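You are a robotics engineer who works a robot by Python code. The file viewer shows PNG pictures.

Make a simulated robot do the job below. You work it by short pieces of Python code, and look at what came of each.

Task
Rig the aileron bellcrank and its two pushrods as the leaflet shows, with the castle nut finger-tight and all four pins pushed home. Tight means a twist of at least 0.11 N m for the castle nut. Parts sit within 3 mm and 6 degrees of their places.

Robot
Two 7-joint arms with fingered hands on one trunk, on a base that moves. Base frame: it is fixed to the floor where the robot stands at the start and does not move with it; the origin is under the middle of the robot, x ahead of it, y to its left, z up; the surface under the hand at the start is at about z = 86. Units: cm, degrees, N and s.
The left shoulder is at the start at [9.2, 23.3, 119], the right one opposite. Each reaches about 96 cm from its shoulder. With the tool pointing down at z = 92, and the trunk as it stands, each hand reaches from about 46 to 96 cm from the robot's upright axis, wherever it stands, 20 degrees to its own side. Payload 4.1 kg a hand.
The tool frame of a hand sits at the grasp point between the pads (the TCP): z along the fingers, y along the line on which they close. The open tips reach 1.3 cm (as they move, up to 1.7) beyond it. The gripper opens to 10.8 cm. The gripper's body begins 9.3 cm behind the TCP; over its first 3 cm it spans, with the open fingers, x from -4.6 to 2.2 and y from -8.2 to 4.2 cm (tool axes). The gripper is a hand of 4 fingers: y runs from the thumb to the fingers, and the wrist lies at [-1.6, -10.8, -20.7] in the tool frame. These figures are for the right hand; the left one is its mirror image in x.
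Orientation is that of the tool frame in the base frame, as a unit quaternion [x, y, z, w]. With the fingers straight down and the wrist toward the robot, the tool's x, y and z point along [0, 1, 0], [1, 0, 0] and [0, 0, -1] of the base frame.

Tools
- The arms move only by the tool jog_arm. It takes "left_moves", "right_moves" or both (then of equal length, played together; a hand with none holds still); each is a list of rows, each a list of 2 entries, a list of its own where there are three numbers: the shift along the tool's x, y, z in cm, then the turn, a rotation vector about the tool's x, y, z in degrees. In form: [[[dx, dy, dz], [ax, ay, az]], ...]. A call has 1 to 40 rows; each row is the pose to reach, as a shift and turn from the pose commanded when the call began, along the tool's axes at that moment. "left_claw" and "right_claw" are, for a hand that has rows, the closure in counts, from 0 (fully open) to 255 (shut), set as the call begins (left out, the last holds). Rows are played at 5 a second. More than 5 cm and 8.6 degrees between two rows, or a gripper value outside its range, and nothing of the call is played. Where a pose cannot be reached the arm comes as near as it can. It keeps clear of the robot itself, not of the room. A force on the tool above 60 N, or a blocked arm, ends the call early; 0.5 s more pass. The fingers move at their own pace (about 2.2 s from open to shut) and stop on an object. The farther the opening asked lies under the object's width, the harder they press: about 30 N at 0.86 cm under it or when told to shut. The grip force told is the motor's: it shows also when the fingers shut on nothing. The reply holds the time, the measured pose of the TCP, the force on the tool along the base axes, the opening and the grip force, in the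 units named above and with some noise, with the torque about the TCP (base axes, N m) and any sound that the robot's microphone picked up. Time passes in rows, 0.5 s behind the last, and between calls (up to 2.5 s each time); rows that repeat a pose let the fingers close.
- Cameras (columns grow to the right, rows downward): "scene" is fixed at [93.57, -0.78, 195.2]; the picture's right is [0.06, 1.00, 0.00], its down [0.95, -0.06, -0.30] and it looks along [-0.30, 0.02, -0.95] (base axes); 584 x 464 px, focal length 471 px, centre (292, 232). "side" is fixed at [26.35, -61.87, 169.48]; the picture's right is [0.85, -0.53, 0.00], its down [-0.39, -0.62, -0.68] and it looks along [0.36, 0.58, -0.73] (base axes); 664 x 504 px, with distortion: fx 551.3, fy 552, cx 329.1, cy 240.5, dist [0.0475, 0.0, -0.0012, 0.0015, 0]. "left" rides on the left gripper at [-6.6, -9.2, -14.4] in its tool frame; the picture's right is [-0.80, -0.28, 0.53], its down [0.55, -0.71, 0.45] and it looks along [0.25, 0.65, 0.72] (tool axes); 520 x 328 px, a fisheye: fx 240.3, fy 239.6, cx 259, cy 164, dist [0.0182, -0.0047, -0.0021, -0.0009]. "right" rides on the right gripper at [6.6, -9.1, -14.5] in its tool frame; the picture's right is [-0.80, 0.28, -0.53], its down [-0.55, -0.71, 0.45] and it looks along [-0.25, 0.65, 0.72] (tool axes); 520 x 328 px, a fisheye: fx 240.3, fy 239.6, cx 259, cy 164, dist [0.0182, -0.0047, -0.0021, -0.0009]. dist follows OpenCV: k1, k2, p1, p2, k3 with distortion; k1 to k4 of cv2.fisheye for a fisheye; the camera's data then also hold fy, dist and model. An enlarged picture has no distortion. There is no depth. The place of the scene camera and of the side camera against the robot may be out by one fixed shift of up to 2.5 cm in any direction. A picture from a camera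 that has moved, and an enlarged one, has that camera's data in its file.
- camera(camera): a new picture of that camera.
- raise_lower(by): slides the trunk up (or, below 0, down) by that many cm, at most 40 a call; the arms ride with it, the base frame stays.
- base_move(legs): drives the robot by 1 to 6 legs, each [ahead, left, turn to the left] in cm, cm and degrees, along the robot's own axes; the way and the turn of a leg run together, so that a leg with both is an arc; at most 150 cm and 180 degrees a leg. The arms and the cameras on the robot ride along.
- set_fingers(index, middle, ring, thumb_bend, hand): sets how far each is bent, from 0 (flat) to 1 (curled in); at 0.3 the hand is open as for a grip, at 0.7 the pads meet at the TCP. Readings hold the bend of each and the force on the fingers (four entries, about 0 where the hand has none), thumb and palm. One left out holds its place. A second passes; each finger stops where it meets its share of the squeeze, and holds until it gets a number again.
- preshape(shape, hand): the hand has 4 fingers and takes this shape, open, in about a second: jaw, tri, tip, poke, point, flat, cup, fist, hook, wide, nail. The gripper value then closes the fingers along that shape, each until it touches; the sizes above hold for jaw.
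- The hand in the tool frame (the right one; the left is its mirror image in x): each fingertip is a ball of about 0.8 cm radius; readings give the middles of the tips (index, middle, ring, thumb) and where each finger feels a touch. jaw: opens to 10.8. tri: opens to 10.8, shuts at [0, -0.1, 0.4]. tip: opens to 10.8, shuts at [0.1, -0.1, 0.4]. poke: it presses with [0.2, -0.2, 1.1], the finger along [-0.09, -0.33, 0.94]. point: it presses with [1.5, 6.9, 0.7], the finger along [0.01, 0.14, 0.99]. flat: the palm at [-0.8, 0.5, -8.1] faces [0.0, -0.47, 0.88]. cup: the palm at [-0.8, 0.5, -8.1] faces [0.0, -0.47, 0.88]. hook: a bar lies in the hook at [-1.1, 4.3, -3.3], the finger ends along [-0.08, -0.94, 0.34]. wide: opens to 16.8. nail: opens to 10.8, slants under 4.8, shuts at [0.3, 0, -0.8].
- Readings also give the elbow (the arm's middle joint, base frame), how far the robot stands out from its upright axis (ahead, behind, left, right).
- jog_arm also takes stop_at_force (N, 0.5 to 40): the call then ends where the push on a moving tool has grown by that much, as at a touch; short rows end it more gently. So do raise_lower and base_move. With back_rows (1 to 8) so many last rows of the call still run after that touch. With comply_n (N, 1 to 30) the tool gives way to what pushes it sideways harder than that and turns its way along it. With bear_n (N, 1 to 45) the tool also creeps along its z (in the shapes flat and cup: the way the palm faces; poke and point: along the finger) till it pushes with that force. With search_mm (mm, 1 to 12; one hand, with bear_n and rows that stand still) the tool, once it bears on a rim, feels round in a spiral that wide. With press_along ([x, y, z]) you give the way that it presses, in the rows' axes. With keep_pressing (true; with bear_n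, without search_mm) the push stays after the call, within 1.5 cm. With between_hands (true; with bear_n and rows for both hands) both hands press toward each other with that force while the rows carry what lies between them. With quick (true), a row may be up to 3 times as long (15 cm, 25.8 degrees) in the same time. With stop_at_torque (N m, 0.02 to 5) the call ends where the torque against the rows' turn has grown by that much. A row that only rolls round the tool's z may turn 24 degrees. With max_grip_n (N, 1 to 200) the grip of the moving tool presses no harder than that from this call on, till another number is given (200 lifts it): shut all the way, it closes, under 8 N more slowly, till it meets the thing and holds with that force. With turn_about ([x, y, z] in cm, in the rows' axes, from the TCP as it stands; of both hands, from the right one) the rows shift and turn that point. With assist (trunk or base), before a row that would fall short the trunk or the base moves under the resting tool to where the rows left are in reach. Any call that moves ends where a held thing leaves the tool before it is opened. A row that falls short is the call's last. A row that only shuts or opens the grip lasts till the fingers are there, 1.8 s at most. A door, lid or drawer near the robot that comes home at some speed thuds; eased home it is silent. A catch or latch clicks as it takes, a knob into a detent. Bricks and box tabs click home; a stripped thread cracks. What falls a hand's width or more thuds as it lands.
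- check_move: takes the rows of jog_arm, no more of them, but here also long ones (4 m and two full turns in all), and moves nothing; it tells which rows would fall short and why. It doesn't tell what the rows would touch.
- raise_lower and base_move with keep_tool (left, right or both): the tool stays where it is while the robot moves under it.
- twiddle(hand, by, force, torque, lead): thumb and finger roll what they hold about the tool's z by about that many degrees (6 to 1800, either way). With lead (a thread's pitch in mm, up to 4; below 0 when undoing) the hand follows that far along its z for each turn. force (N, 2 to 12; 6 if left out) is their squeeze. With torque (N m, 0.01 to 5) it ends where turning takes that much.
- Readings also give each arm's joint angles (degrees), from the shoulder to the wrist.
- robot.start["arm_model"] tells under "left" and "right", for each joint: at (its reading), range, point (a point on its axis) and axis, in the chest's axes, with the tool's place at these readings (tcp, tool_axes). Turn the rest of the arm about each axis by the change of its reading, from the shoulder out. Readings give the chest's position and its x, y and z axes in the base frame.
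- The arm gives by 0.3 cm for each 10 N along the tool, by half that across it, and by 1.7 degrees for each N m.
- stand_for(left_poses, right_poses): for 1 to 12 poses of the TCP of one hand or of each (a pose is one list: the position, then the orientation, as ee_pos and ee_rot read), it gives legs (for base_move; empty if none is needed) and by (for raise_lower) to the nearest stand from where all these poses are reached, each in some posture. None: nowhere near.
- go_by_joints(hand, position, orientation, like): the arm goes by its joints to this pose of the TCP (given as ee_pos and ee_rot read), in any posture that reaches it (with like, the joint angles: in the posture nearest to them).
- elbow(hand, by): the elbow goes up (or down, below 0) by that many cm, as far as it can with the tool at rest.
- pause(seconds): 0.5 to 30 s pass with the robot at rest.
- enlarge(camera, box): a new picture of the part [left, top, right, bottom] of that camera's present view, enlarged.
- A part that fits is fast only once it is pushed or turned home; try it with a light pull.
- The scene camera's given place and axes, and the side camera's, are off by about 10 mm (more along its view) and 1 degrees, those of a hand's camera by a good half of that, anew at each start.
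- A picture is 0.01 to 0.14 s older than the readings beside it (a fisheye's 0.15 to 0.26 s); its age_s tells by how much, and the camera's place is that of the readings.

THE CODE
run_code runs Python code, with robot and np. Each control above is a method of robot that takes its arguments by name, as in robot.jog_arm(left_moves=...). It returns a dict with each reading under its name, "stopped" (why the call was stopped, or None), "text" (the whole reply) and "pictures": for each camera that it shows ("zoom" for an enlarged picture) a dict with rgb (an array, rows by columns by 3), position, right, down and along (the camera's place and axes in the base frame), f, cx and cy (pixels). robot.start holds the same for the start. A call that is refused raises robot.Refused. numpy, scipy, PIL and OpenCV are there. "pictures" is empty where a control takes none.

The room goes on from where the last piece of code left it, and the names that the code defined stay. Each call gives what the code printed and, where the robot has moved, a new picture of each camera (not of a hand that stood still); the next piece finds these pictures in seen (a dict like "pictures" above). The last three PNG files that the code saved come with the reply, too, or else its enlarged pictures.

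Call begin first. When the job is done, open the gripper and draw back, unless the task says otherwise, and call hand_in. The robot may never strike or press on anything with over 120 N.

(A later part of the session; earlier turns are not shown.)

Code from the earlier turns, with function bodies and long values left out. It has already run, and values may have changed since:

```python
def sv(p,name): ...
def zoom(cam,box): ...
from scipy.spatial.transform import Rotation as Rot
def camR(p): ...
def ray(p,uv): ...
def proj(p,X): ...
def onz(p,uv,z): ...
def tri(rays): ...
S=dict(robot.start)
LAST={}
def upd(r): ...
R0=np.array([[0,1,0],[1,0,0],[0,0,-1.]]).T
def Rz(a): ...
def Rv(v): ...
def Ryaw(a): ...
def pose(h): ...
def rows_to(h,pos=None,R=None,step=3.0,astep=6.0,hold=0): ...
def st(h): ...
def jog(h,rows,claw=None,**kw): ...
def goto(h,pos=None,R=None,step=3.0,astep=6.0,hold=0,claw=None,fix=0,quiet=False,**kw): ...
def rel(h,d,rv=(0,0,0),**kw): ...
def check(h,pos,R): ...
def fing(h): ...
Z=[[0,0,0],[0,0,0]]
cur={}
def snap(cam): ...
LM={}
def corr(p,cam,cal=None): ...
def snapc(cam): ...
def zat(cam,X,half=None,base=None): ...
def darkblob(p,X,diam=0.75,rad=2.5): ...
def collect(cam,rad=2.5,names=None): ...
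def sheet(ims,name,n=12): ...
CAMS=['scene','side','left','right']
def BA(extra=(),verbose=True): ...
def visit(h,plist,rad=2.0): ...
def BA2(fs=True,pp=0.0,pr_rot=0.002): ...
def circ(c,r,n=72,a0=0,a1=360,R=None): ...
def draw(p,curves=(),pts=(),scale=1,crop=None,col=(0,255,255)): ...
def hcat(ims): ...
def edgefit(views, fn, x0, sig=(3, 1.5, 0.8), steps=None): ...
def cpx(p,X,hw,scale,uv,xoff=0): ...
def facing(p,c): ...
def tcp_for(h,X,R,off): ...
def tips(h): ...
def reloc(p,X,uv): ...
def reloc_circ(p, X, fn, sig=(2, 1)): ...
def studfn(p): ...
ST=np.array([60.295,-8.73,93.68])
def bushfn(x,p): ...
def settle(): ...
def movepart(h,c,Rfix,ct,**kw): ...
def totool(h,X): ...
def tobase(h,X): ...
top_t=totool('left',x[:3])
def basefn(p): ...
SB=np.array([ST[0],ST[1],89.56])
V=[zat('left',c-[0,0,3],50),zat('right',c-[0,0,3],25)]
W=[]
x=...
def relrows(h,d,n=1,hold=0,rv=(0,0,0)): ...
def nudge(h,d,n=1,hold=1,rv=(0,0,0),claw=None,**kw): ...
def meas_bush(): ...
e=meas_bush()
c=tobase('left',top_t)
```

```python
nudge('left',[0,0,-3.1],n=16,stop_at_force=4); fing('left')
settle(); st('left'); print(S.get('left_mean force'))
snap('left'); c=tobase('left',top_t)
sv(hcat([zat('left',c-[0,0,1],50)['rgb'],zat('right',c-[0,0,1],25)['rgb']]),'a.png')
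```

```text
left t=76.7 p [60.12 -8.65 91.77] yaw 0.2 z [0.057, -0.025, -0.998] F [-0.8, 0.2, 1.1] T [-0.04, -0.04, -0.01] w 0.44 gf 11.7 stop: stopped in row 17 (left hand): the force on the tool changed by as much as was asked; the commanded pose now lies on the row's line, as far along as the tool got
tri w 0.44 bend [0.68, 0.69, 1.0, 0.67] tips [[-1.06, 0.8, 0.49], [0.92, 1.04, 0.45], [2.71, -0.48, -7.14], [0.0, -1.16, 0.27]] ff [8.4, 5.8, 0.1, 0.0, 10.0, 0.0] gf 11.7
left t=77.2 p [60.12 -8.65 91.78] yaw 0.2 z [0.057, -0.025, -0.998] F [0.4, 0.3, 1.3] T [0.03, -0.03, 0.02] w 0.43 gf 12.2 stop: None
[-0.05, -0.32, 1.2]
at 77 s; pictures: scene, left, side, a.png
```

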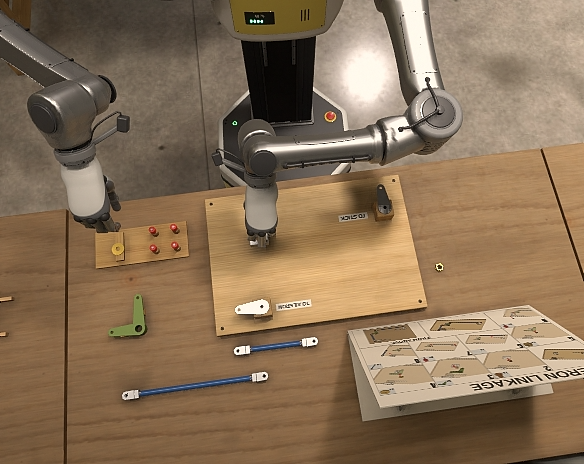

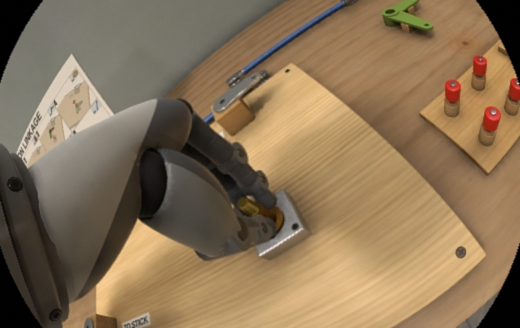

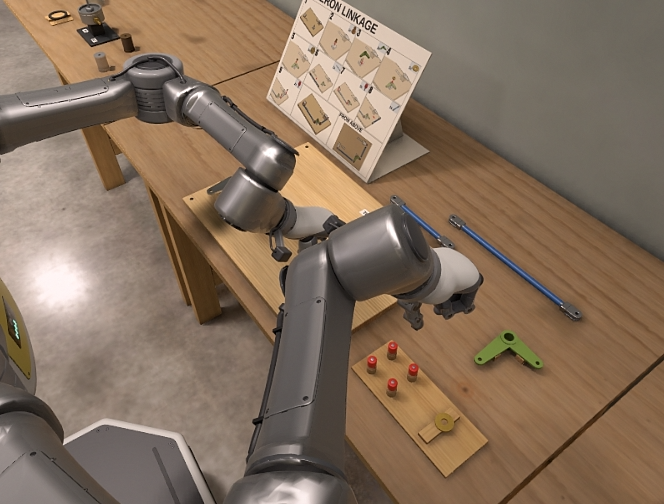

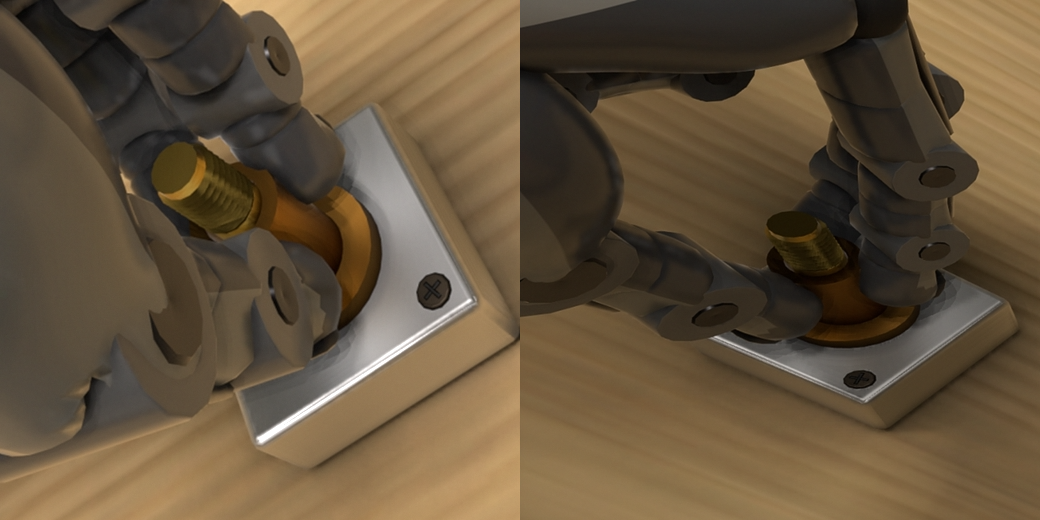

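```python
jog('left',[Z]*4,180); fing('left')
nudge('left',[0,0,7],n=5)
LOG=[]
def lg(h):
    settle(); c=snap(h); p,R=pose(h); Rc=camR(c)
    LOG.append((h,p,R,np.array(c['position']),Rc))
    print(h,p,np.degrees(Rot.from_matrix(R@R0.T).as_rotvec()),'| cam in tool',R.T@(c['position']-p),np.degrees(Rot.from_matrix(R.T@Rc.T).as_rotvec()),'| campos',c['position'],np.array(c['along']).round(4).tolist())
lg('left')
for d,rv in [([0,0,2],[0,0,0]),([0,2,0],[0,0,0]),([0,0,0],[0,2,0]),([0,0,0],[-2,0,0]),([0,0,0],[0,0,2]),([0,0,0],[0,0,-2]),([0,2,0],[0,0,0])]:
    jog('left',relrows('left',d,1,1,rv)); lg('left')
```

```text
tri w 3.22 bend [0.58, 0.58, 0.95, 0.58] tips [[-0.95, 2.33, 0.4], [0.92, 2.34, 0.37], [2.67, -0.69, -6.04], [0.23, -2.39, 0.29]] ff [0.0, 0.0, 0.1, 0.0, 0.1, 0.0] gf 0.0
left t=80.6 p [60.17 -8.64 98.63] yaw 0.3 z [0.052, -0.027, -0.998] F [-0.2, -0.1, -0.4] T [0.02, 0.02, 0.0] w 3.22 gf 0.1 stop: None
left [60.19 -8.64 98.62] [-1.54 -3.16  0.16] | cam in tool [ -6.63  -9.09 -14.62] [ -34.36  -48.1  -141.37] | campos [ 50.32 -14.91 112.89] [0.6873, 0.2332, -0.6879]
left [ 60.18  -8.66 100.8 ] [-1.54 -3.16  0.16] | cam in tool [ -6.67  -9.21 -14.46] [ -34.24  -48.2  -141.34] | campos [ 50.2  -14.97 114.91] [0.6882, 0.2314, -0.6876]
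left [ 60.31  -6.68 100.74] [-1.54 -3.16  0.16] | cam in tool [ -6.56  -9.08 -14.47] [ -34.34  -48.12 -141.34] | campos [ 50.46 -12.88 114.86] [0.6876, 0.2327, -0.6878]
left [ 60.31  -6.67 100.75] [-1.7  -1.22  0.16] | cam in tool [ -6.48  -9.21 -14.39] [ -34.23  -48.32 -141.37] | campos [ 50.81 -12.75 115.13] [0.6654, 0.2288, -0.7105]
left [ 60.33  -6.7  100.7 ] [-3.48 -1.05  0.16] | cam in tool [ -6.59  -9.28 -14.54] [ -34.36  -48.22 -141.39] | campos [ 50.8  -12.43 115.44] [0.6627, 0.2082, -0.7194]
left [ 60.17  -6.55 100.52] [-3.4  -1.13  2.19] | cam in tool [ -6.59  -9.02 -14.61] [ -34.32  -48.06 -141.36] | campos [ 51.1  -12.61 115.33] [0.6538, 0.2319, -0.7202]
left [ 60.18  -6.56 100.52] [-3.32 -1.05  0.16] | cam in tool [ -6.65  -9.09 -14.69] [ -34.31  -48.02 -141.33] | campos [ 50.84 -12.38 115.4 ] [0.6612, 0.2098, -0.7203]
left [ 60.24  -4.62 100.84] [-3.32 -1.05  0.24] | cam in tool [ -6.48  -9.14 -14.35] [ -34.34  -47.93 -141.19] | campos [ 50.86 -10.3  115.37] [0.6608, 0.2104, -0.7205]
at 90 s; pictures: scene, left, side
```

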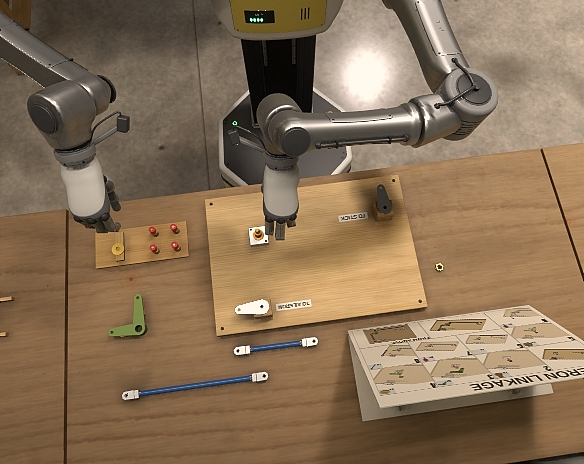

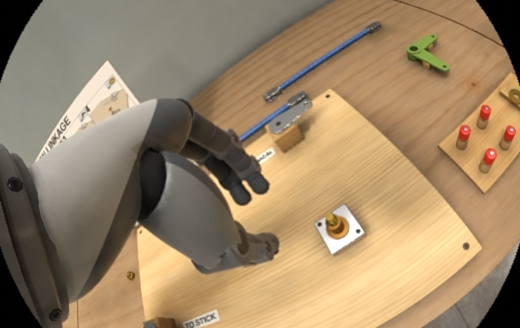

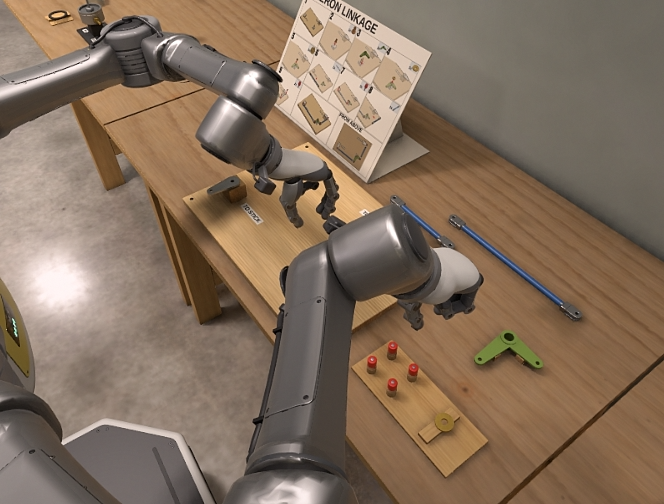

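```python
def rawpose(h): return np.array(S[h+'_ee_pos'],float),Rot.from_quat(S[h+'_ee_rot']).as_matrix()
MOUNT={'left':(np.mean([l[2].T@(l[3]-l[1]) for l in LOG],0),Rot.from_matrix([l[2].T@l[4].T for l in LOG]).mean().as_matrix())}
print(MOUNT['left'][0],MOUNT['left'][1].T.round(3))
Mx=np.diag([-1,1,1.])
MOUNT['right']=(Mx@MOUNT['left'][0],Mx@MOUNT['left'][1]@np.diag([-1,1,1.]))
p,R=rawpose('right'); c=snap('right'); print(R.T@(c['position']-p),(R.T@camR(c).T).T.round(3)); print(MOUNT['right'][0],MOUNT['right'][1].T.round(3))
MOUNT['left']=(np.array([-6.59,-9.14,-14.47]),MOUNT['left'][1]); MOUNT['right']=(np.array([6.59,-9.14,-14.47]),MOUNT['right'][1])
EST={}
def resync(h):
    p,R=rawpose(h); EST[h]=dict(p=p,R=R,vp=0.1**2,vr=0.13**2,pic=False)
def fuse(h,p,R,sp,sr):
    E=EST[h]; k=E['vp']/(E['vp']+sp**2); E['p']=E['p']+k*(p-E['p']); E['vp']*=1-k
    k=E['vr']/(E['vr']+sr**2); E['R']=Rot.from_rotvec(k*Rot.from_matrix(R@E['R'].T).as_rotvec()).as_matrix()@E['R']; E['vr']*=1-k
def pose(h): return EST[h]['p'].copy(),EST[h]['R'].copy()
for h in('left','right'): resync(h)
def jog(h,rows,claw=None,**kw):
    a={h+'_moves':rows}
    if claw is not None: a[h+'_claw']=int(claw)
    r=upd(robot.jog_arm(**a,**kw)); E=EST[h]
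    d=np.array(rows[-1][0],float); rv=np.array(rows[-1][1],float); pr,Rr=rawpose(h)
    special=r['stopped'] or any(k in kw for k in('bear_n','comply_n','search_mm','turn_about','assist'))
    pp=E['p']+E['R']@d; Rp=E['R']@Rv(rv)
    if special or np.linalg.norm(pp-pr)>0.5 or np.degrees(Rot.from_matrix(Rr@Rp.T).magnitude())>1.5:
        if not special: print('  [resync %s: off by %s, %.1f deg]'%(h,pr-pp,np.degrees(Rot.from_matrix(Rr@Rp.T).magnitude())))
        resync(h)
    elif np.linalg.norm(d)+np.linalg.norm(rv)>0:
        E['p'],E['R']=pp,Rp; L=np.linalg.norm(d); A=np.linalg.norm(rv)
        E['vp']+=0.015**2+min(0.1,0.008*L+0.003*A)**2; E['vr']+=0.02**2+min(0.3,0.01*A+0.01*L)**2
        fuse(h,pr,Rr,0.1,0.13); E['pic']=False
    return r
def snap(cam):
    r=robot.camera(camera=cam); c=cur[cam]=r['pictures'][cam]
    if cam in EST and not EST[cam]['pic']:
        u,_,vt=np.linalg.svd(camR(c).T); R=u@vt@MOUNT[cam][1].T; p=np.array(c['position'])-R@MOUNT[cam][0]
        fuse(cam,p,R,0.065,0.08); EST[cam]['pic']=True
    return c
goto('left',[58,14,103],Ryaw(0)); 
CH=np.array([79.54,-36.49,88.08])
print(check('right',[77,-42,100],Ryaw(0))[:200])
goto('right',[77,-42,100],Ryaw(0)); upd(robot.preshape(shape='tri',hand='right')); jog('right',[Z]*2,150)
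for c in CAMS: snap(c)
VC=[zat('right',CH+[-2,-2,0],60),zat('side',CH+[-2,-2,0]),zat('scene',CH+[-2,-2,0])]
sv(VC[0],'a.png'); sv(hcat([v['rgb'] for v in VC[1:]]),'b.png')
```

```text
[ -6.58  -9.14 -14.52] [[-0.8  -0.28  0.53]
 [ 0.55 -0.71  0.45]
 [ 0.25  0.65  0.72]]
[  6.64  -9.21 -14.31] [[-0.8   0.28 -0.53]
 [-0.55 -0.71  0.45]
 [-0.25  0.65  0.72]]
[  6.58  -9.14 -14.52] [[-0.8   0.28 -0.53]
 [-0.55 -0.71  0.45]
 [-0.25  0.65  0.72]]
left t=91.9 p [ 57.97  14.07 102.88] yaw -0.1 z [0.002, -0.005, -1.0] F [-0.5, 0.7, -0.2] T [-0.02, -0.02, 0.0] w 3.22 gf 0.0 stop: None
every row is in reach
right fingertips at the last pose, as now bent (base frame): [[78.9, -41.9, 99.7], [76.6, -42.9, 105.2], [76.2, -44.6, 106.1], [75.0, -42.0, 99.8]]
right t=94.3 p [ 77.03 -41.95 100.08] yaw -0.0 z [-0.002, -0.002, -1.0] F [-0.1, -0.4, 0.0] T [-0.03, 0.02, 0.04] w 2.23 gf 0.1 stop: None
at 98 s; pictures: scene, right, left, side, a.png, b.png
```

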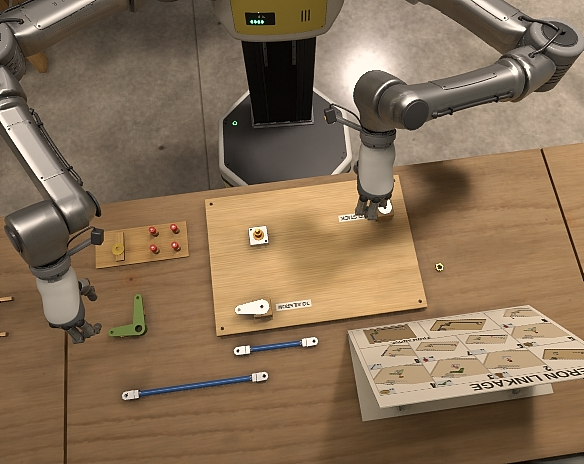

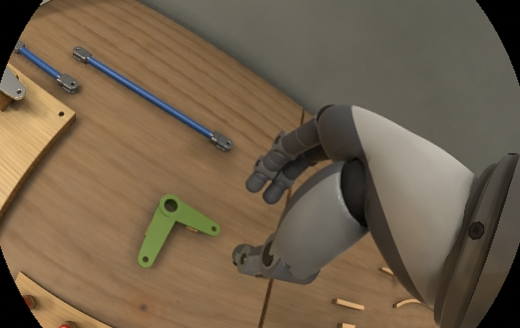

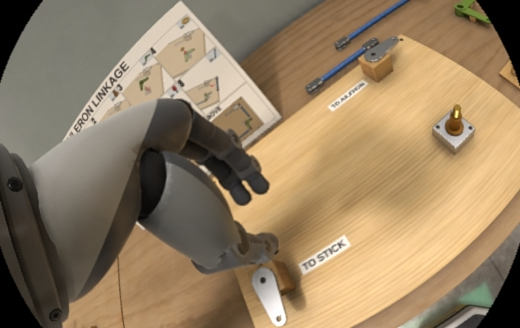

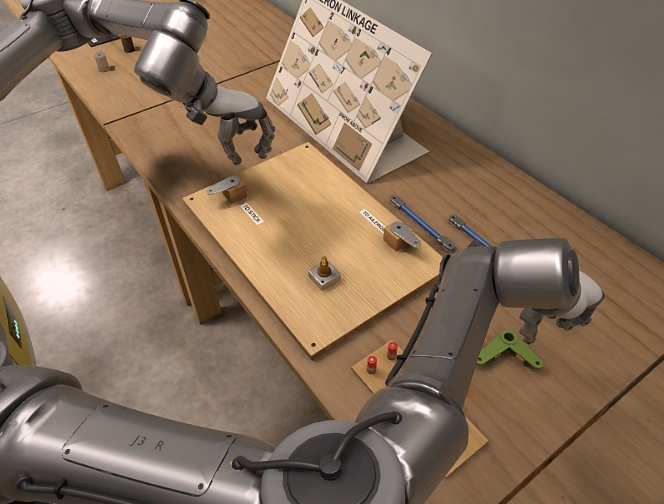

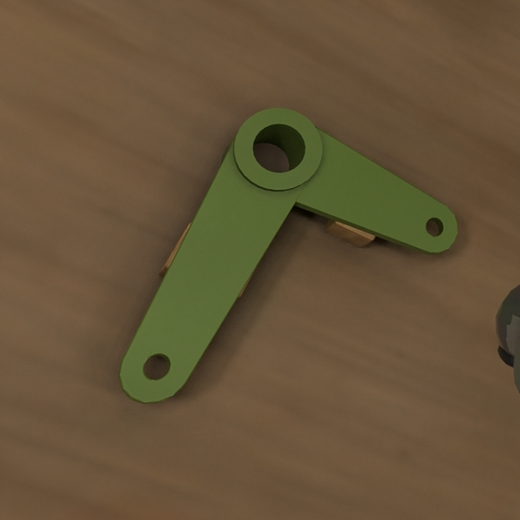

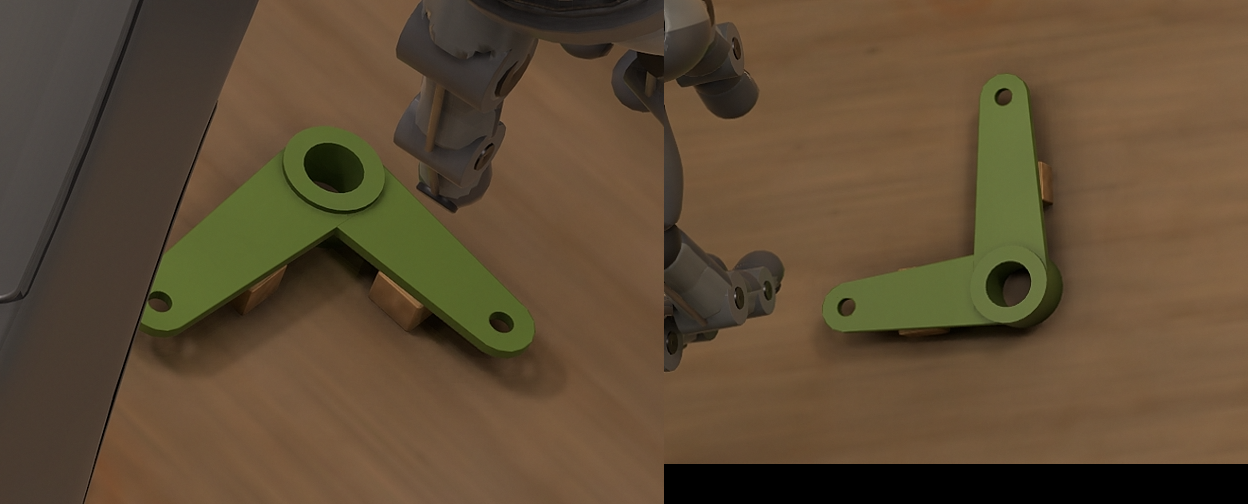

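```python
def tri3(V,uvs): return tri([ray(v,uv) for v,uv in zip(V,uvs)])
h0,e=tri3(VC,[(279,148),(334,167),(1008-664,284)]);print(h0,e)
hA,e=tri3(VC,[(157,366),(159,301),(1003-664,97)]);print(hA,e)
hB,e=tri3(VC,[(434.5,227),(502,322),(846-664,307)]);print(hB,e)
x=edgefit(VC,lambda x,p:[circ(x[:3],x[3]),circ(x[:3],x[4])],np.r_[h0,0.83,1.4],sig=(1.5,0.8)); print('hub',x); h0=x[:3]; 
x=edgefit(VC,lambda x,p:[circ(x[:3],x[3])],np.r_[hA,0.33],sig=(1.5,0.8)); print('A',x); hA=x[:3]
x=edgefit(VC,lambda x,p:[circ(x[:3],x[3])],np.r_[hB,0.33],sig=(1.5,0.8)); print('B',x); hB=x[:3]
ang=lambda d:np.degrees(np.arctan2(d[1],d[0]))
print(np.linalg.norm((hA-h0)[:2]),ang(hA-h0),np.linalg.norm((hB-h0)[:2]),ang(hB-h0))
VS=[zat('left',LM['stkp']+[-2,0,0],45),zat('side',LM['stkp']),zat('scene',LM['stkp'])]
VA=[zat('right',LM['ailp']+[0,-2,0],25),zat('side',LM['ailp']),zat('scene',LM['ailp'])]
sv(hcat([v['rgb'] for v in VS]),'a.png');sv(hcat([v['rgb'] for v in VA]),'b.png')
cv=[circ(h0,0.83),circ(h0,1.4),circ(h0-[0,0,2.1],1.4),circ(hA,0.33),circ(hB,0.33),circ(hA,0.9),circ(hB,0.9),circ(hB-[0,0,0.4],0.9)]
sv(hcat([draw(v,cv) for v in VC]),'c.png')
```

```text
[ 79.47 -36.59  88.03] [0.132, 0.091, 0.058]
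[ 72.47 -37.02  87.86] [0.126, 0.064, 0.084]
[ 79.83 -42.59  87.84] [0.134, 0.083, 0.066]
hub [ 79.53 -36.56  88.05   0.83   1.39]
A [ 72.55 -36.99  87.83   0.32]
B [ 79.89 -42.54  87.86   0.33]
6.986781015689549 -176.45718514740116 5.990562660385799 -86.55118056560232
at 98 s; pictures: a.png, b.png, c.png
```

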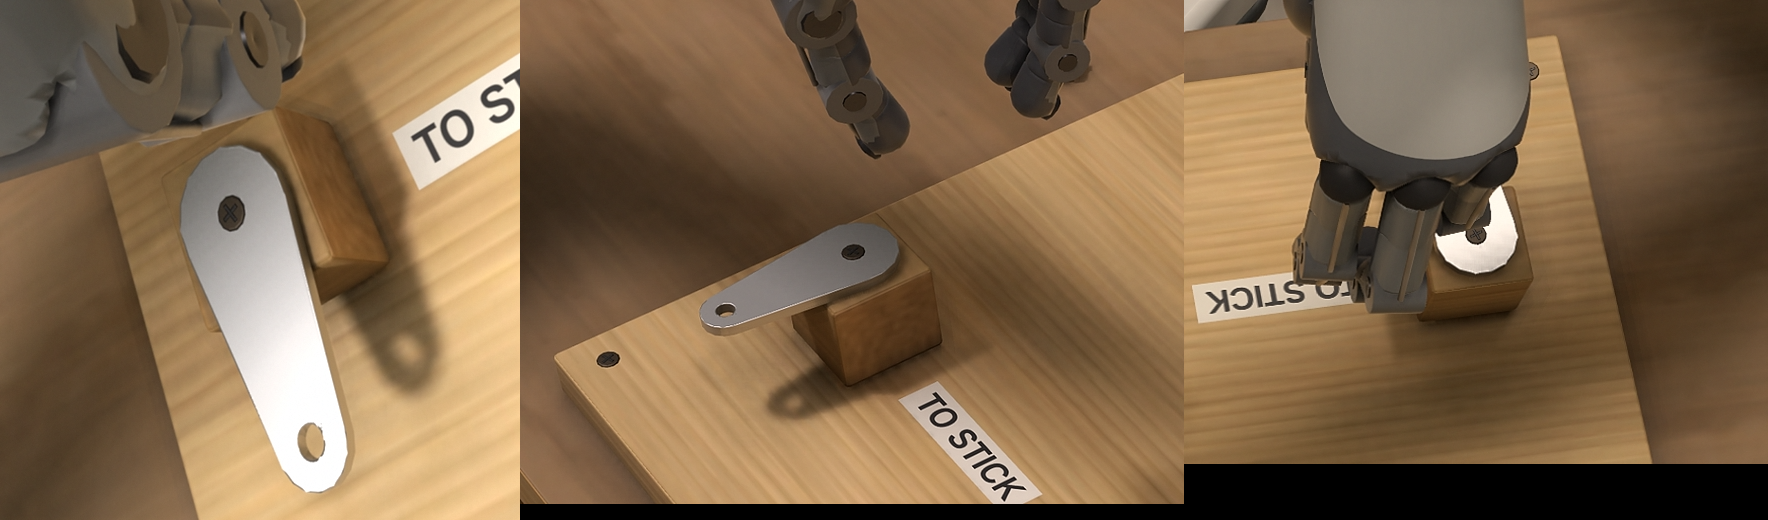

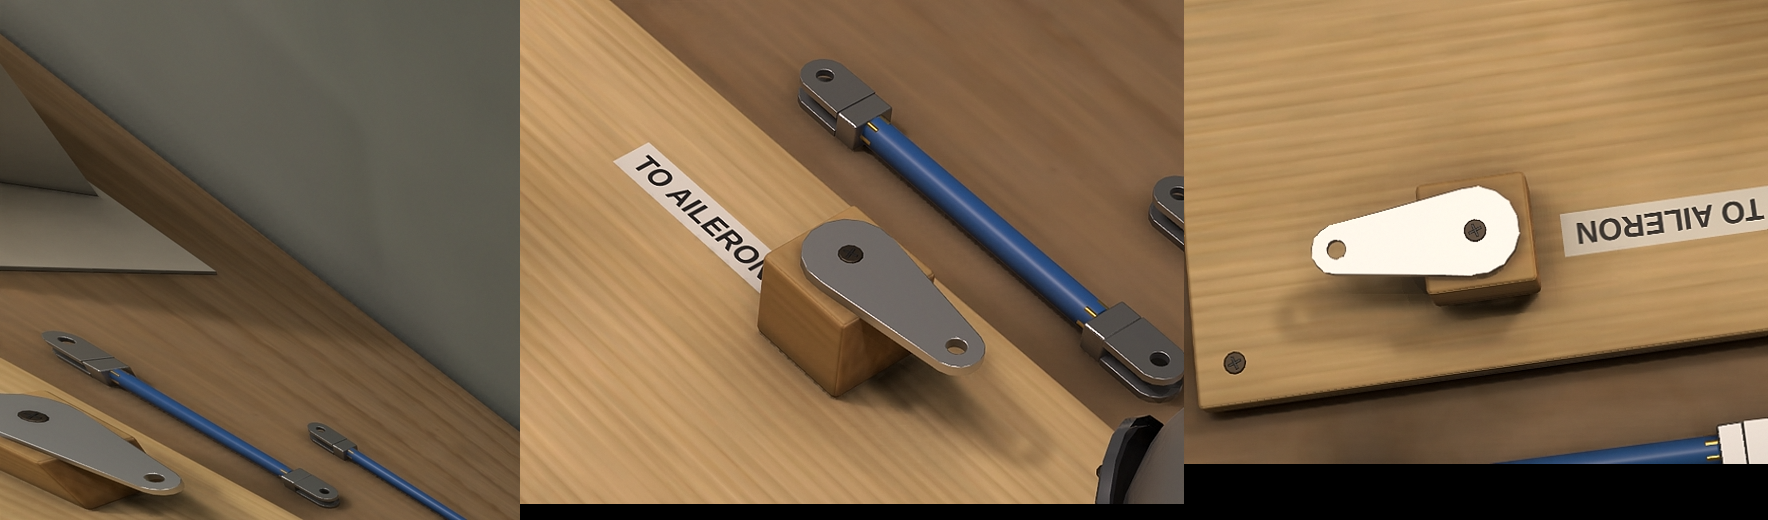

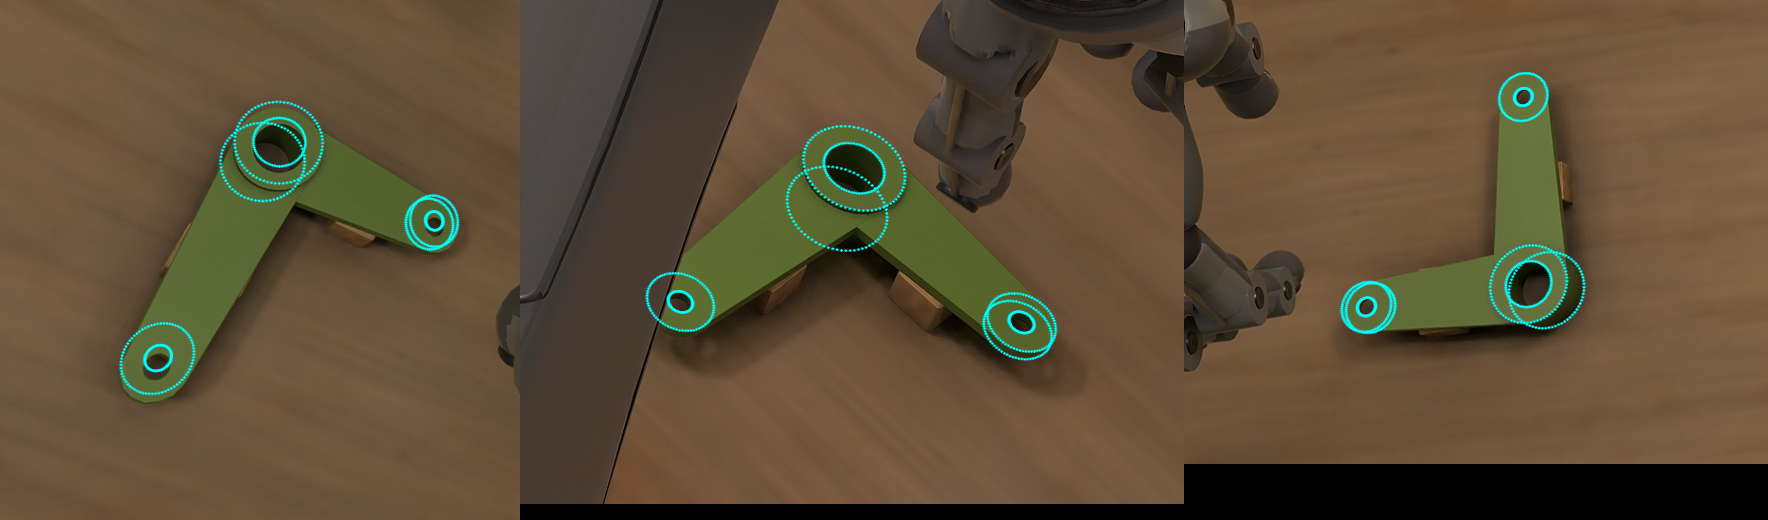

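```python
BANG=np.degrees(np.arctan2(*( (LM['cFR']-LM['cNR']+LM['cFL']-LM['cNL'])[[1,0]]))); print(BANG, ang(LM['cFL']-LM['cFR']+LM['cNL']-LM['cNR'])-90)
BANG=3.52
Rg=Ryaw(48.5)
G=tcp_for('right',[h0[0],h0[1],87.62],Rg,[0,0.37,0.33]); print(G)
print(check('right',G,Rg)[:200]); print(check('right',[60,-9,93],Rg)[:200])
goto('right',G+[0,0,4],Rg,claw=150); snap('right'); goto('right',G+[0,0,2.5],Rg,hold=1); snap('right'); snap('side'); snap('scene'); fing('right'); print(S['right_joint angles'])
V=[zat('right',h0+[-1,-1,0],60),zat('side',h0),zat('scene',h0)]
T=tips('right')[[0,1,3]]; T2=T-[0,0,2.5]
sv(hcat([draw(v,cv+[circ(t,0.7) for t in T2],T) for v in V]),'a.png')
```

```text
3.5144819637960882 3.501135391667077
[ 79.28 -36.84  87.95]
every row is in reach
right fingertips at the last pose, as now bent (base frame): [[80.8, -34.0, 87.7], [82.1, -35.2, 87.7], [80.9, -39.2, 94.1], [77.6, -39.2, 87.8]]
every row is in reach
right fingertips at the last pose, as now bent (base frame): [[61.5, -6.1, 92.7], [62.9, -7.3, 92.7], [61.7, -11.3, 99.1], [58.4, -11.3, 92.8]]
right t=100.0 p [ 79.29 -36.87  92.07] yaw 48.5 z [0.002, 0.006, -1.0] F [-0.4, 0.2, 0.3] T [0.0, -0.01, -0.02] w 4.38 gf 0.1 stop: None
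right t=100.9 p [ 79.29 -36.84  90.43] yaw 48.5 z [0.0, -0.002, -1.0] F [0.4, 0.2, -0.1] T [0.01, -0.01, 0.01] w 4.38 gf 0.0 stop: None
tri w 4.38 bend [0.53, 0.54, 0.95, 0.53] tips [[0.91, 2.96, 0.36], [-0.88, 2.98, 0.39], [-2.66, -0.89, -5.94], [-0.26, -2.99, 0.35]] ff [0.1, 0.0, 0.1, 0.1, 0.1, 0.1] gf 0.0
[73.6, 58.1, -72.6, 62.3, 113.8, -53.0, -38.2]
at 101 s; pictures: scene, right, side, a.png
```

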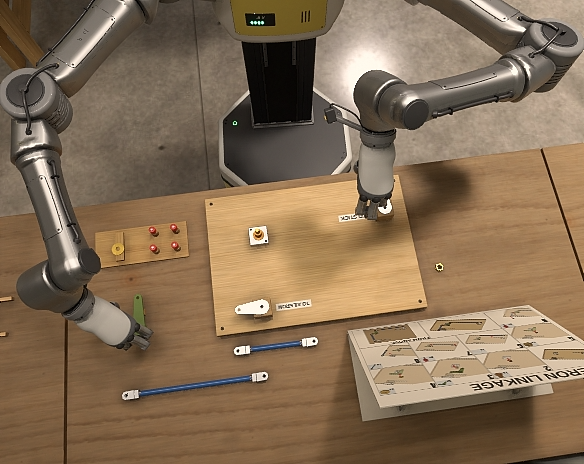

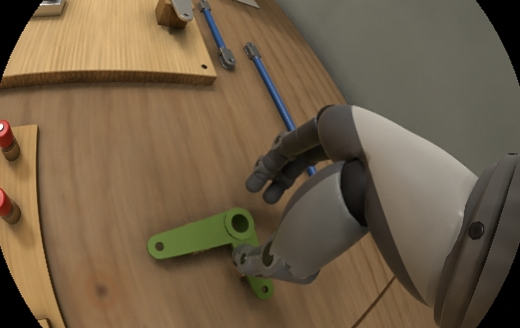

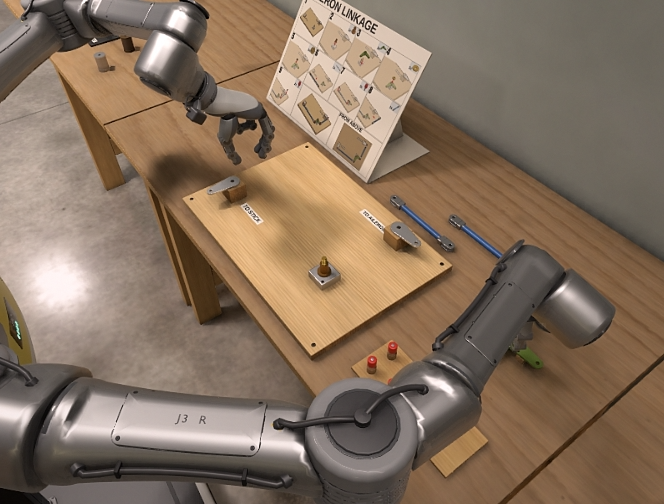

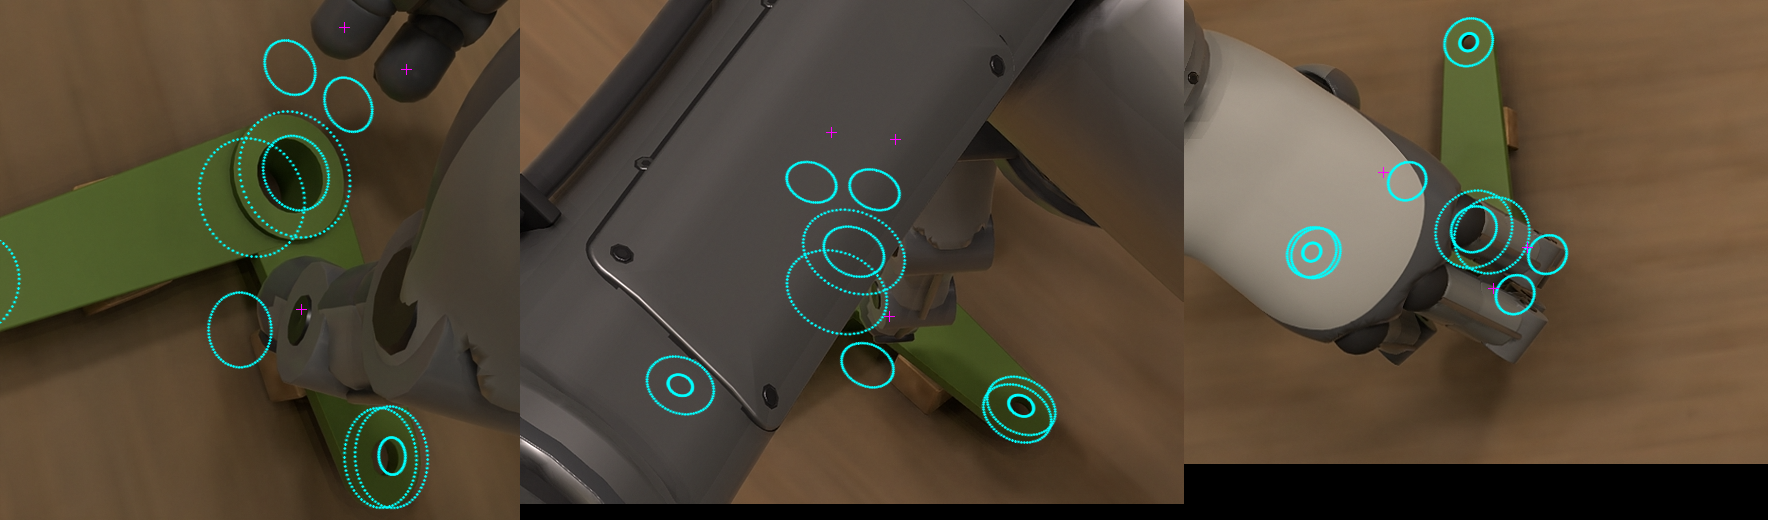

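```python
r=goto('right',G,Rg,step=0.5,hold=1,stop_at_force=4)
if not r['stopped']:
    jog('right',[Z]*7,255,max_grip_n=6); st('right'); fing('right'); print(S.get('right_touch'))
    jog('right',[Z]*3,255,max_grip_n=12); st('right'); fing('right'); print(S.get('right_touch'))
snap('right'); V=[zat('right',h0+[-2,-2,0],80)]
sv(hcat([draw(v,cv,tips('right')[[0,1,3]]) for v in V]),'a.png')
```

```text
right t=102.4 p [ 79.29 -36.84  87.96] yaw 48.5 z [0.0, -0.001, -1.0] F [1.1, -0.7, 0.1] T [0.01, 0.01, 0.03] w 4.38 gf 0.1 stop: None
right t=104.7 p [ 79.29 -36.84  87.96] yaw 48.5 z [0.0, -0.001, -1.0] F [0.5, 0.2, -0.1] T [-0.03, 0.05, 0.0] w 2.7 gf 6.0 stop: None
tri w 2.7 bend [0.6, 0.61, 1.0, 0.59] tips [[0.88, 2.12, 0.46], [-0.92, 1.98, 0.4], [-2.76, -0.44, -7.07], [-0.09, -2.41, 0.32]] ff [3.0, 2.5, 0.1, 0.0, 5.6, 0.1] gf 6.0
[[0.77, 1.53, 0.43], [-0.55, 1.56, 0.36], None, [-0.06, -1.74, 0.39]]
right t=105.8 p [ 79.29 -36.84  87.96] yaw 48.5 z [0.0, -0.001, -1.0] F [-0.6, 0.1, -0.6] T [0.02, -0.02, 0.01] w 2.6 gf 12.1 stop: None
tri w 2.6 bend [0.6, 0.61, 1.0, 0.59] tips [[0.95, 2.09, 0.41], [-1.01, 1.96, 0.42], [-2.69, -0.48, -7.11], [-0.07, -2.23, 0.27]] ff [5.6, 5.5, 0.0, 0.1, 12.4, 0.1] gf 12.1
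[[0.78, 1.57, 0.46], [-0.67, 1.49, 0.35], None, [-0.18, -1.78, 0.24]]
at 106 s; pictures: scene, right, side, a.png
```

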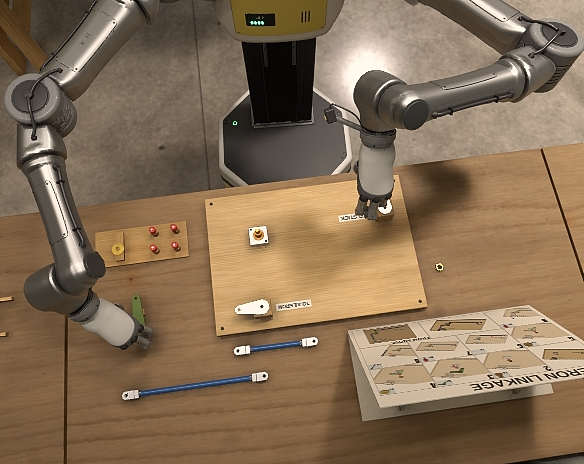

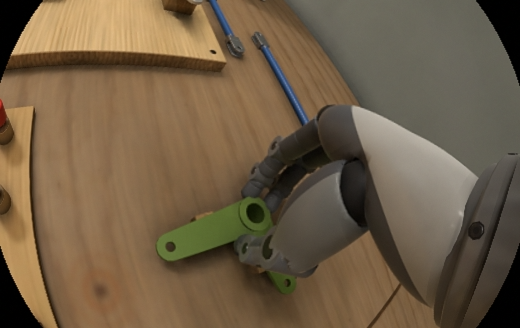

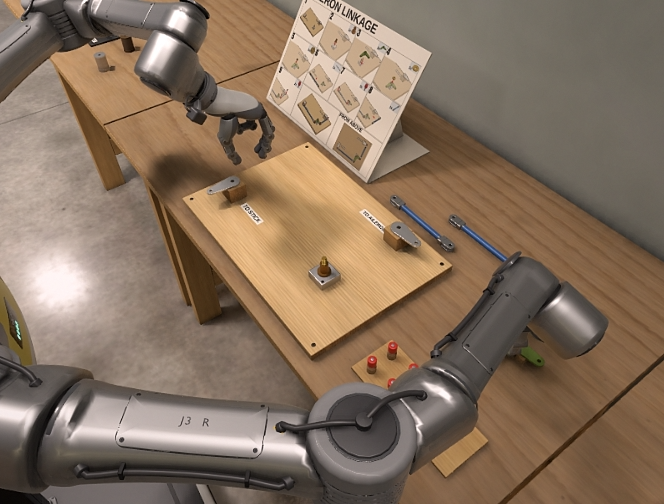

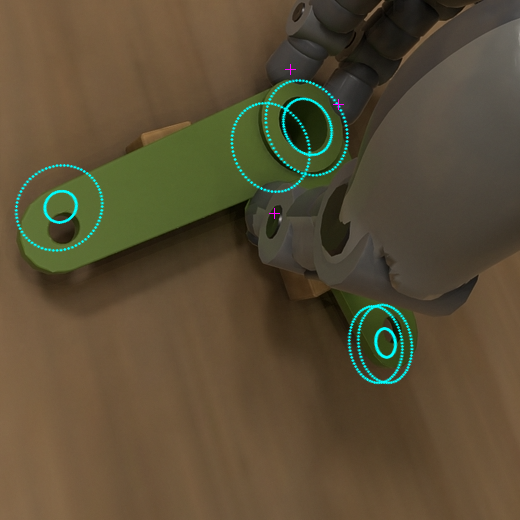

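```python
hub_t=totool('right',h0); 
rel('right',[0,0,3],step=0.8); fing('right')
rel('right',[0,0,9],step=2)
goto('right',tcp_for('right',ST+[0,0,2.05+1.5],Ryaw(45.5),hub_t)+[0,0,2.5],Ryaw(45.5),step=2.5)
goto('right',tcp_for('right',ST+[0,0,2.05+1.0],Ryaw(45.5),hub_t),Ryaw(45.5),step=1); settle(); fing('right')
for c in CAMS: snap(c)
c=tobase('right',hub_t)
V=[zat('right',c+[-2,-2,-2],85),zat('left',c+[-2,-2,-2],35),zat('side',c+[-2,-2,-2]),zat('scene',c+[-2,-2,-2])]
sv(hcat([v['rgb'] for v in V[:2]]),'a.png');sv(hcat([v['rgb'] for v in V[2:]]),'b.png')
```

```text
right t=107.1 p [ 79.29 -36.84  90.96] yaw 48.5 z [0.001, -0.003, -1.0] F [0.1, -0.2, -1.4] T [0.03, 0.02, 0.02] w 2.6 gf 12.1 stop: None
tri w 2.6 bend [0.6, 0.61, 1.0, 0.59] tips [[0.91, 2.01, 0.52], [-1.02, 1.94, 0.45], [-2.69, -0.48, -7.11], [-0.13, -2.27, 0.32]] ff [6.0, 5.8, 0.1, 0.0, 12.4, 0.1] gf 12.1
right t=108.6 p [ 79.31 -36.89 100.06] yaw 48.5 z [0.001, -0.005, -1.0] F [-0.4, 0.9, -0.5] T [0.03, -0.01, -0.02] w 2.65 gf 11.9 stop: None
right t=112.6 p [60.07 -8.96 99.6 ] yaw 45.6 z [-0.003, 0.007, -1.0] F [0.7, 0.6, -0.5] T [-0.03, -0.04, -0.01] w 2.58 gf 12.2 stop: None
right t=113.7 p [60.06 -8.96 96.63] yaw 45.5 z [0.001, -0.001, -1.0] F [-0.2, 0.8, -1.2] T [-0.01, 0.01, 0.0] w 2.64 gf 12.0 stop: None
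tri w 2.55 bend [0.61, 0.61, 1.0, 0.59] tips [[0.92, 1.97, 0.38], [-0.87, 1.97, 0.38], [-2.69, -0.48, -7.11], [-0.13, -2.27, 0.32]] ff [6.6, 5.8, 0.1, 0.0, 13.1, 0.1] gf 12.1
at 114 s; pictures: scene, right, side, a.png, b.png
```

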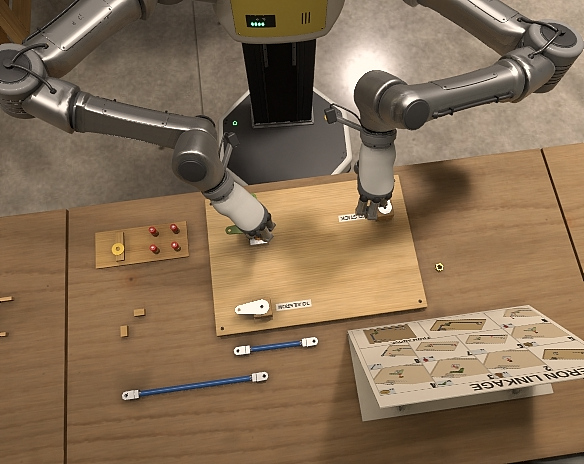

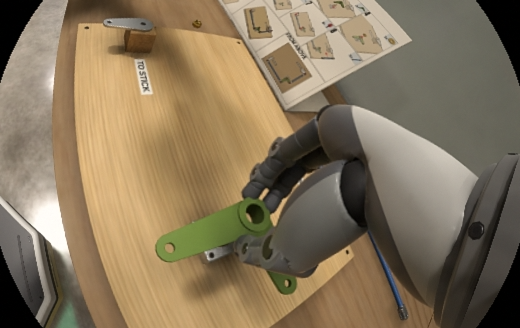

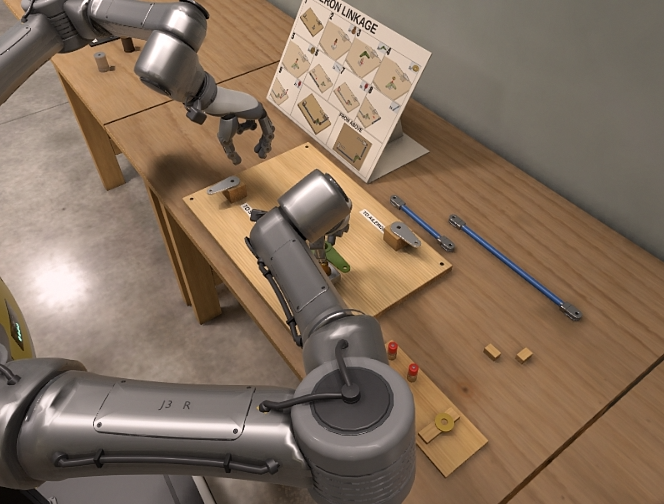

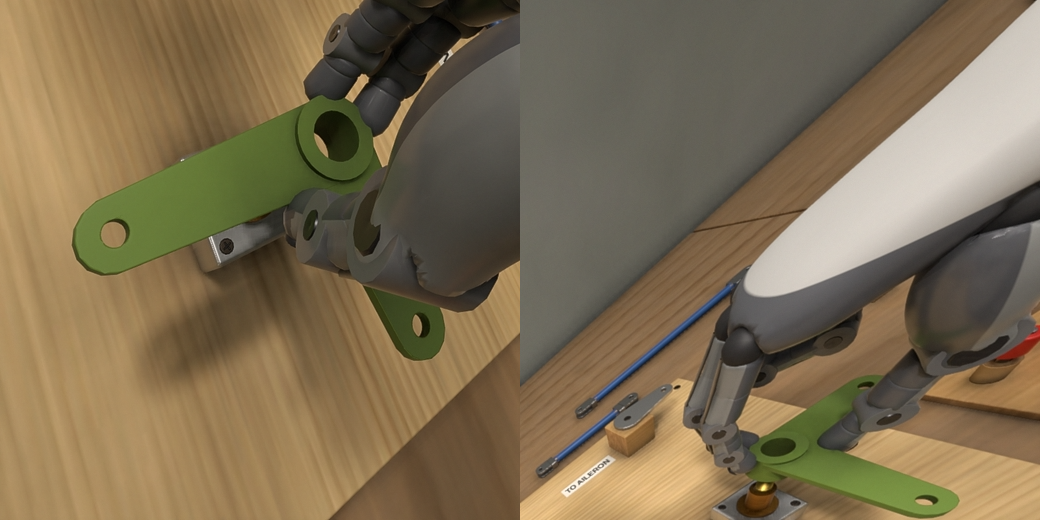

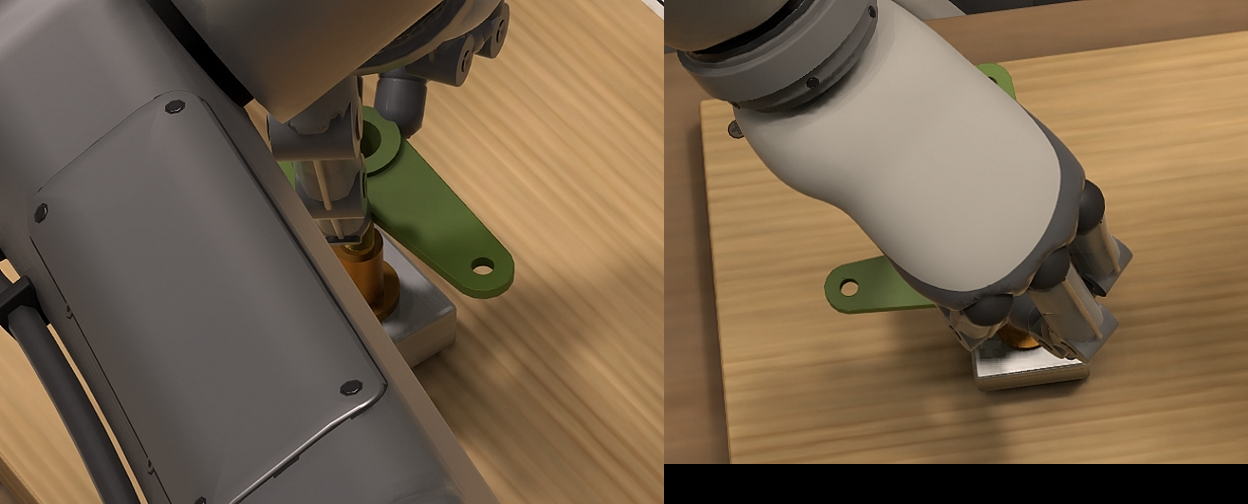

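```python
RL=Rv([-20,0,0])@Ryaw(-30); PL=[66,10,99]
print(check('left',PL,RL)[:200])
goto('left',PL,RL); settle(); print(S['left_joint angles'])
def crankfn(x,p=None):
    Rk=Rv([x[3],x[4],0])@Rz(x[5]); c=np.array(x[:3])
    A=c+Rk@[-7,0,-0.2]; B=c+Rk@[0,-6,-0.2]
    return [circ(c,0.83,R=Rk),circ(c,1.4,R=Rk),circ(A,0.325,40,R=Rk),circ(B,0.325,40,R=Rk),circ(A,0.9,24,100,260,R=Rk),circ(B,0.9,24,190,350,R=Rk)]
def lmfn(names): return lambda c0: (lambda cc:[circ(cc+LM[n]-c0,0.275 if n[0]=='m' else 0.4,40) for n in names])
def relocLM(v,names):
    c0=np.mean([LM[n] for n in names],0); q,d=reloc_circ(v,c0,lmfn(names)(c0),sig=(3,1.5,0.8)); print('  reloc',v['cam'],names,d); return q
def meas_crank(x0=None,rn=['m1'],ln=['m1','m2']):
    global W,xk
    snap('right');snap('left'); c=tobase('right',hub_t)
    V=[zat('right',c+[-2,-2,-2],85),zat('left',c+[-1.5,-1.5,-3],50)]
    W=[relocLM(V[0],rn) if rn else V[0],relocLM(V[1],ln)]
    xk=edgefit(W,crankfn,np.r_[c,0,0,3.5] if x0 is None else x0,sig=(4,2,1),steps=[.03,.03,.03,.5,.5,.5])
    Rk=Rv([xk[3],xk[4],0]); bot=xk[:3]-Rk[:,2]*2.05; print(c,xk,'bottom err',bot-ST)
    sv(hcat([draw(w,crankfn(xk)+lmfn(['m1','m2'])(LM['m1'])(LM['m1'])+[circ([ST[0],ST[1],92.0],0.8)]) for w in W]),'a.png')
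    return Rk,bot
Rk,bot=meas_crank()
```

```text
every row is in reach
left fingertips at the last pose, as now bent (base frame): [[67.5, 8.0, 99.2], [68.5, 9.5, 98.7], [66.7, 14.5, 103.6], [64.0, 11.2, 98.2]]
left t=116.7 p [65.98  9.99 98.98] yaw -28.5 z [0.001, -0.341, -0.94] F [0.4, -0.8, -0.2] T [0.01, 0.01, -0.01] w 3.22 gf 0.1 stop: None
[61.8, 57.9, -50.1, 95.2, -97.6, 49.1, -157.9]
  reloc right ['m1'] [-0.05 -0.01]
  reloc left ['m1', 'm2'] [-0.03 -0.02]
[60.31 -8.65 96.76] [60.31 -8.57 96.63 -1.26 -0.16  5.06] bottom err [0.02 0.11 0.9 ]
at 117 s; pictures: scene, left, side, a.png
```

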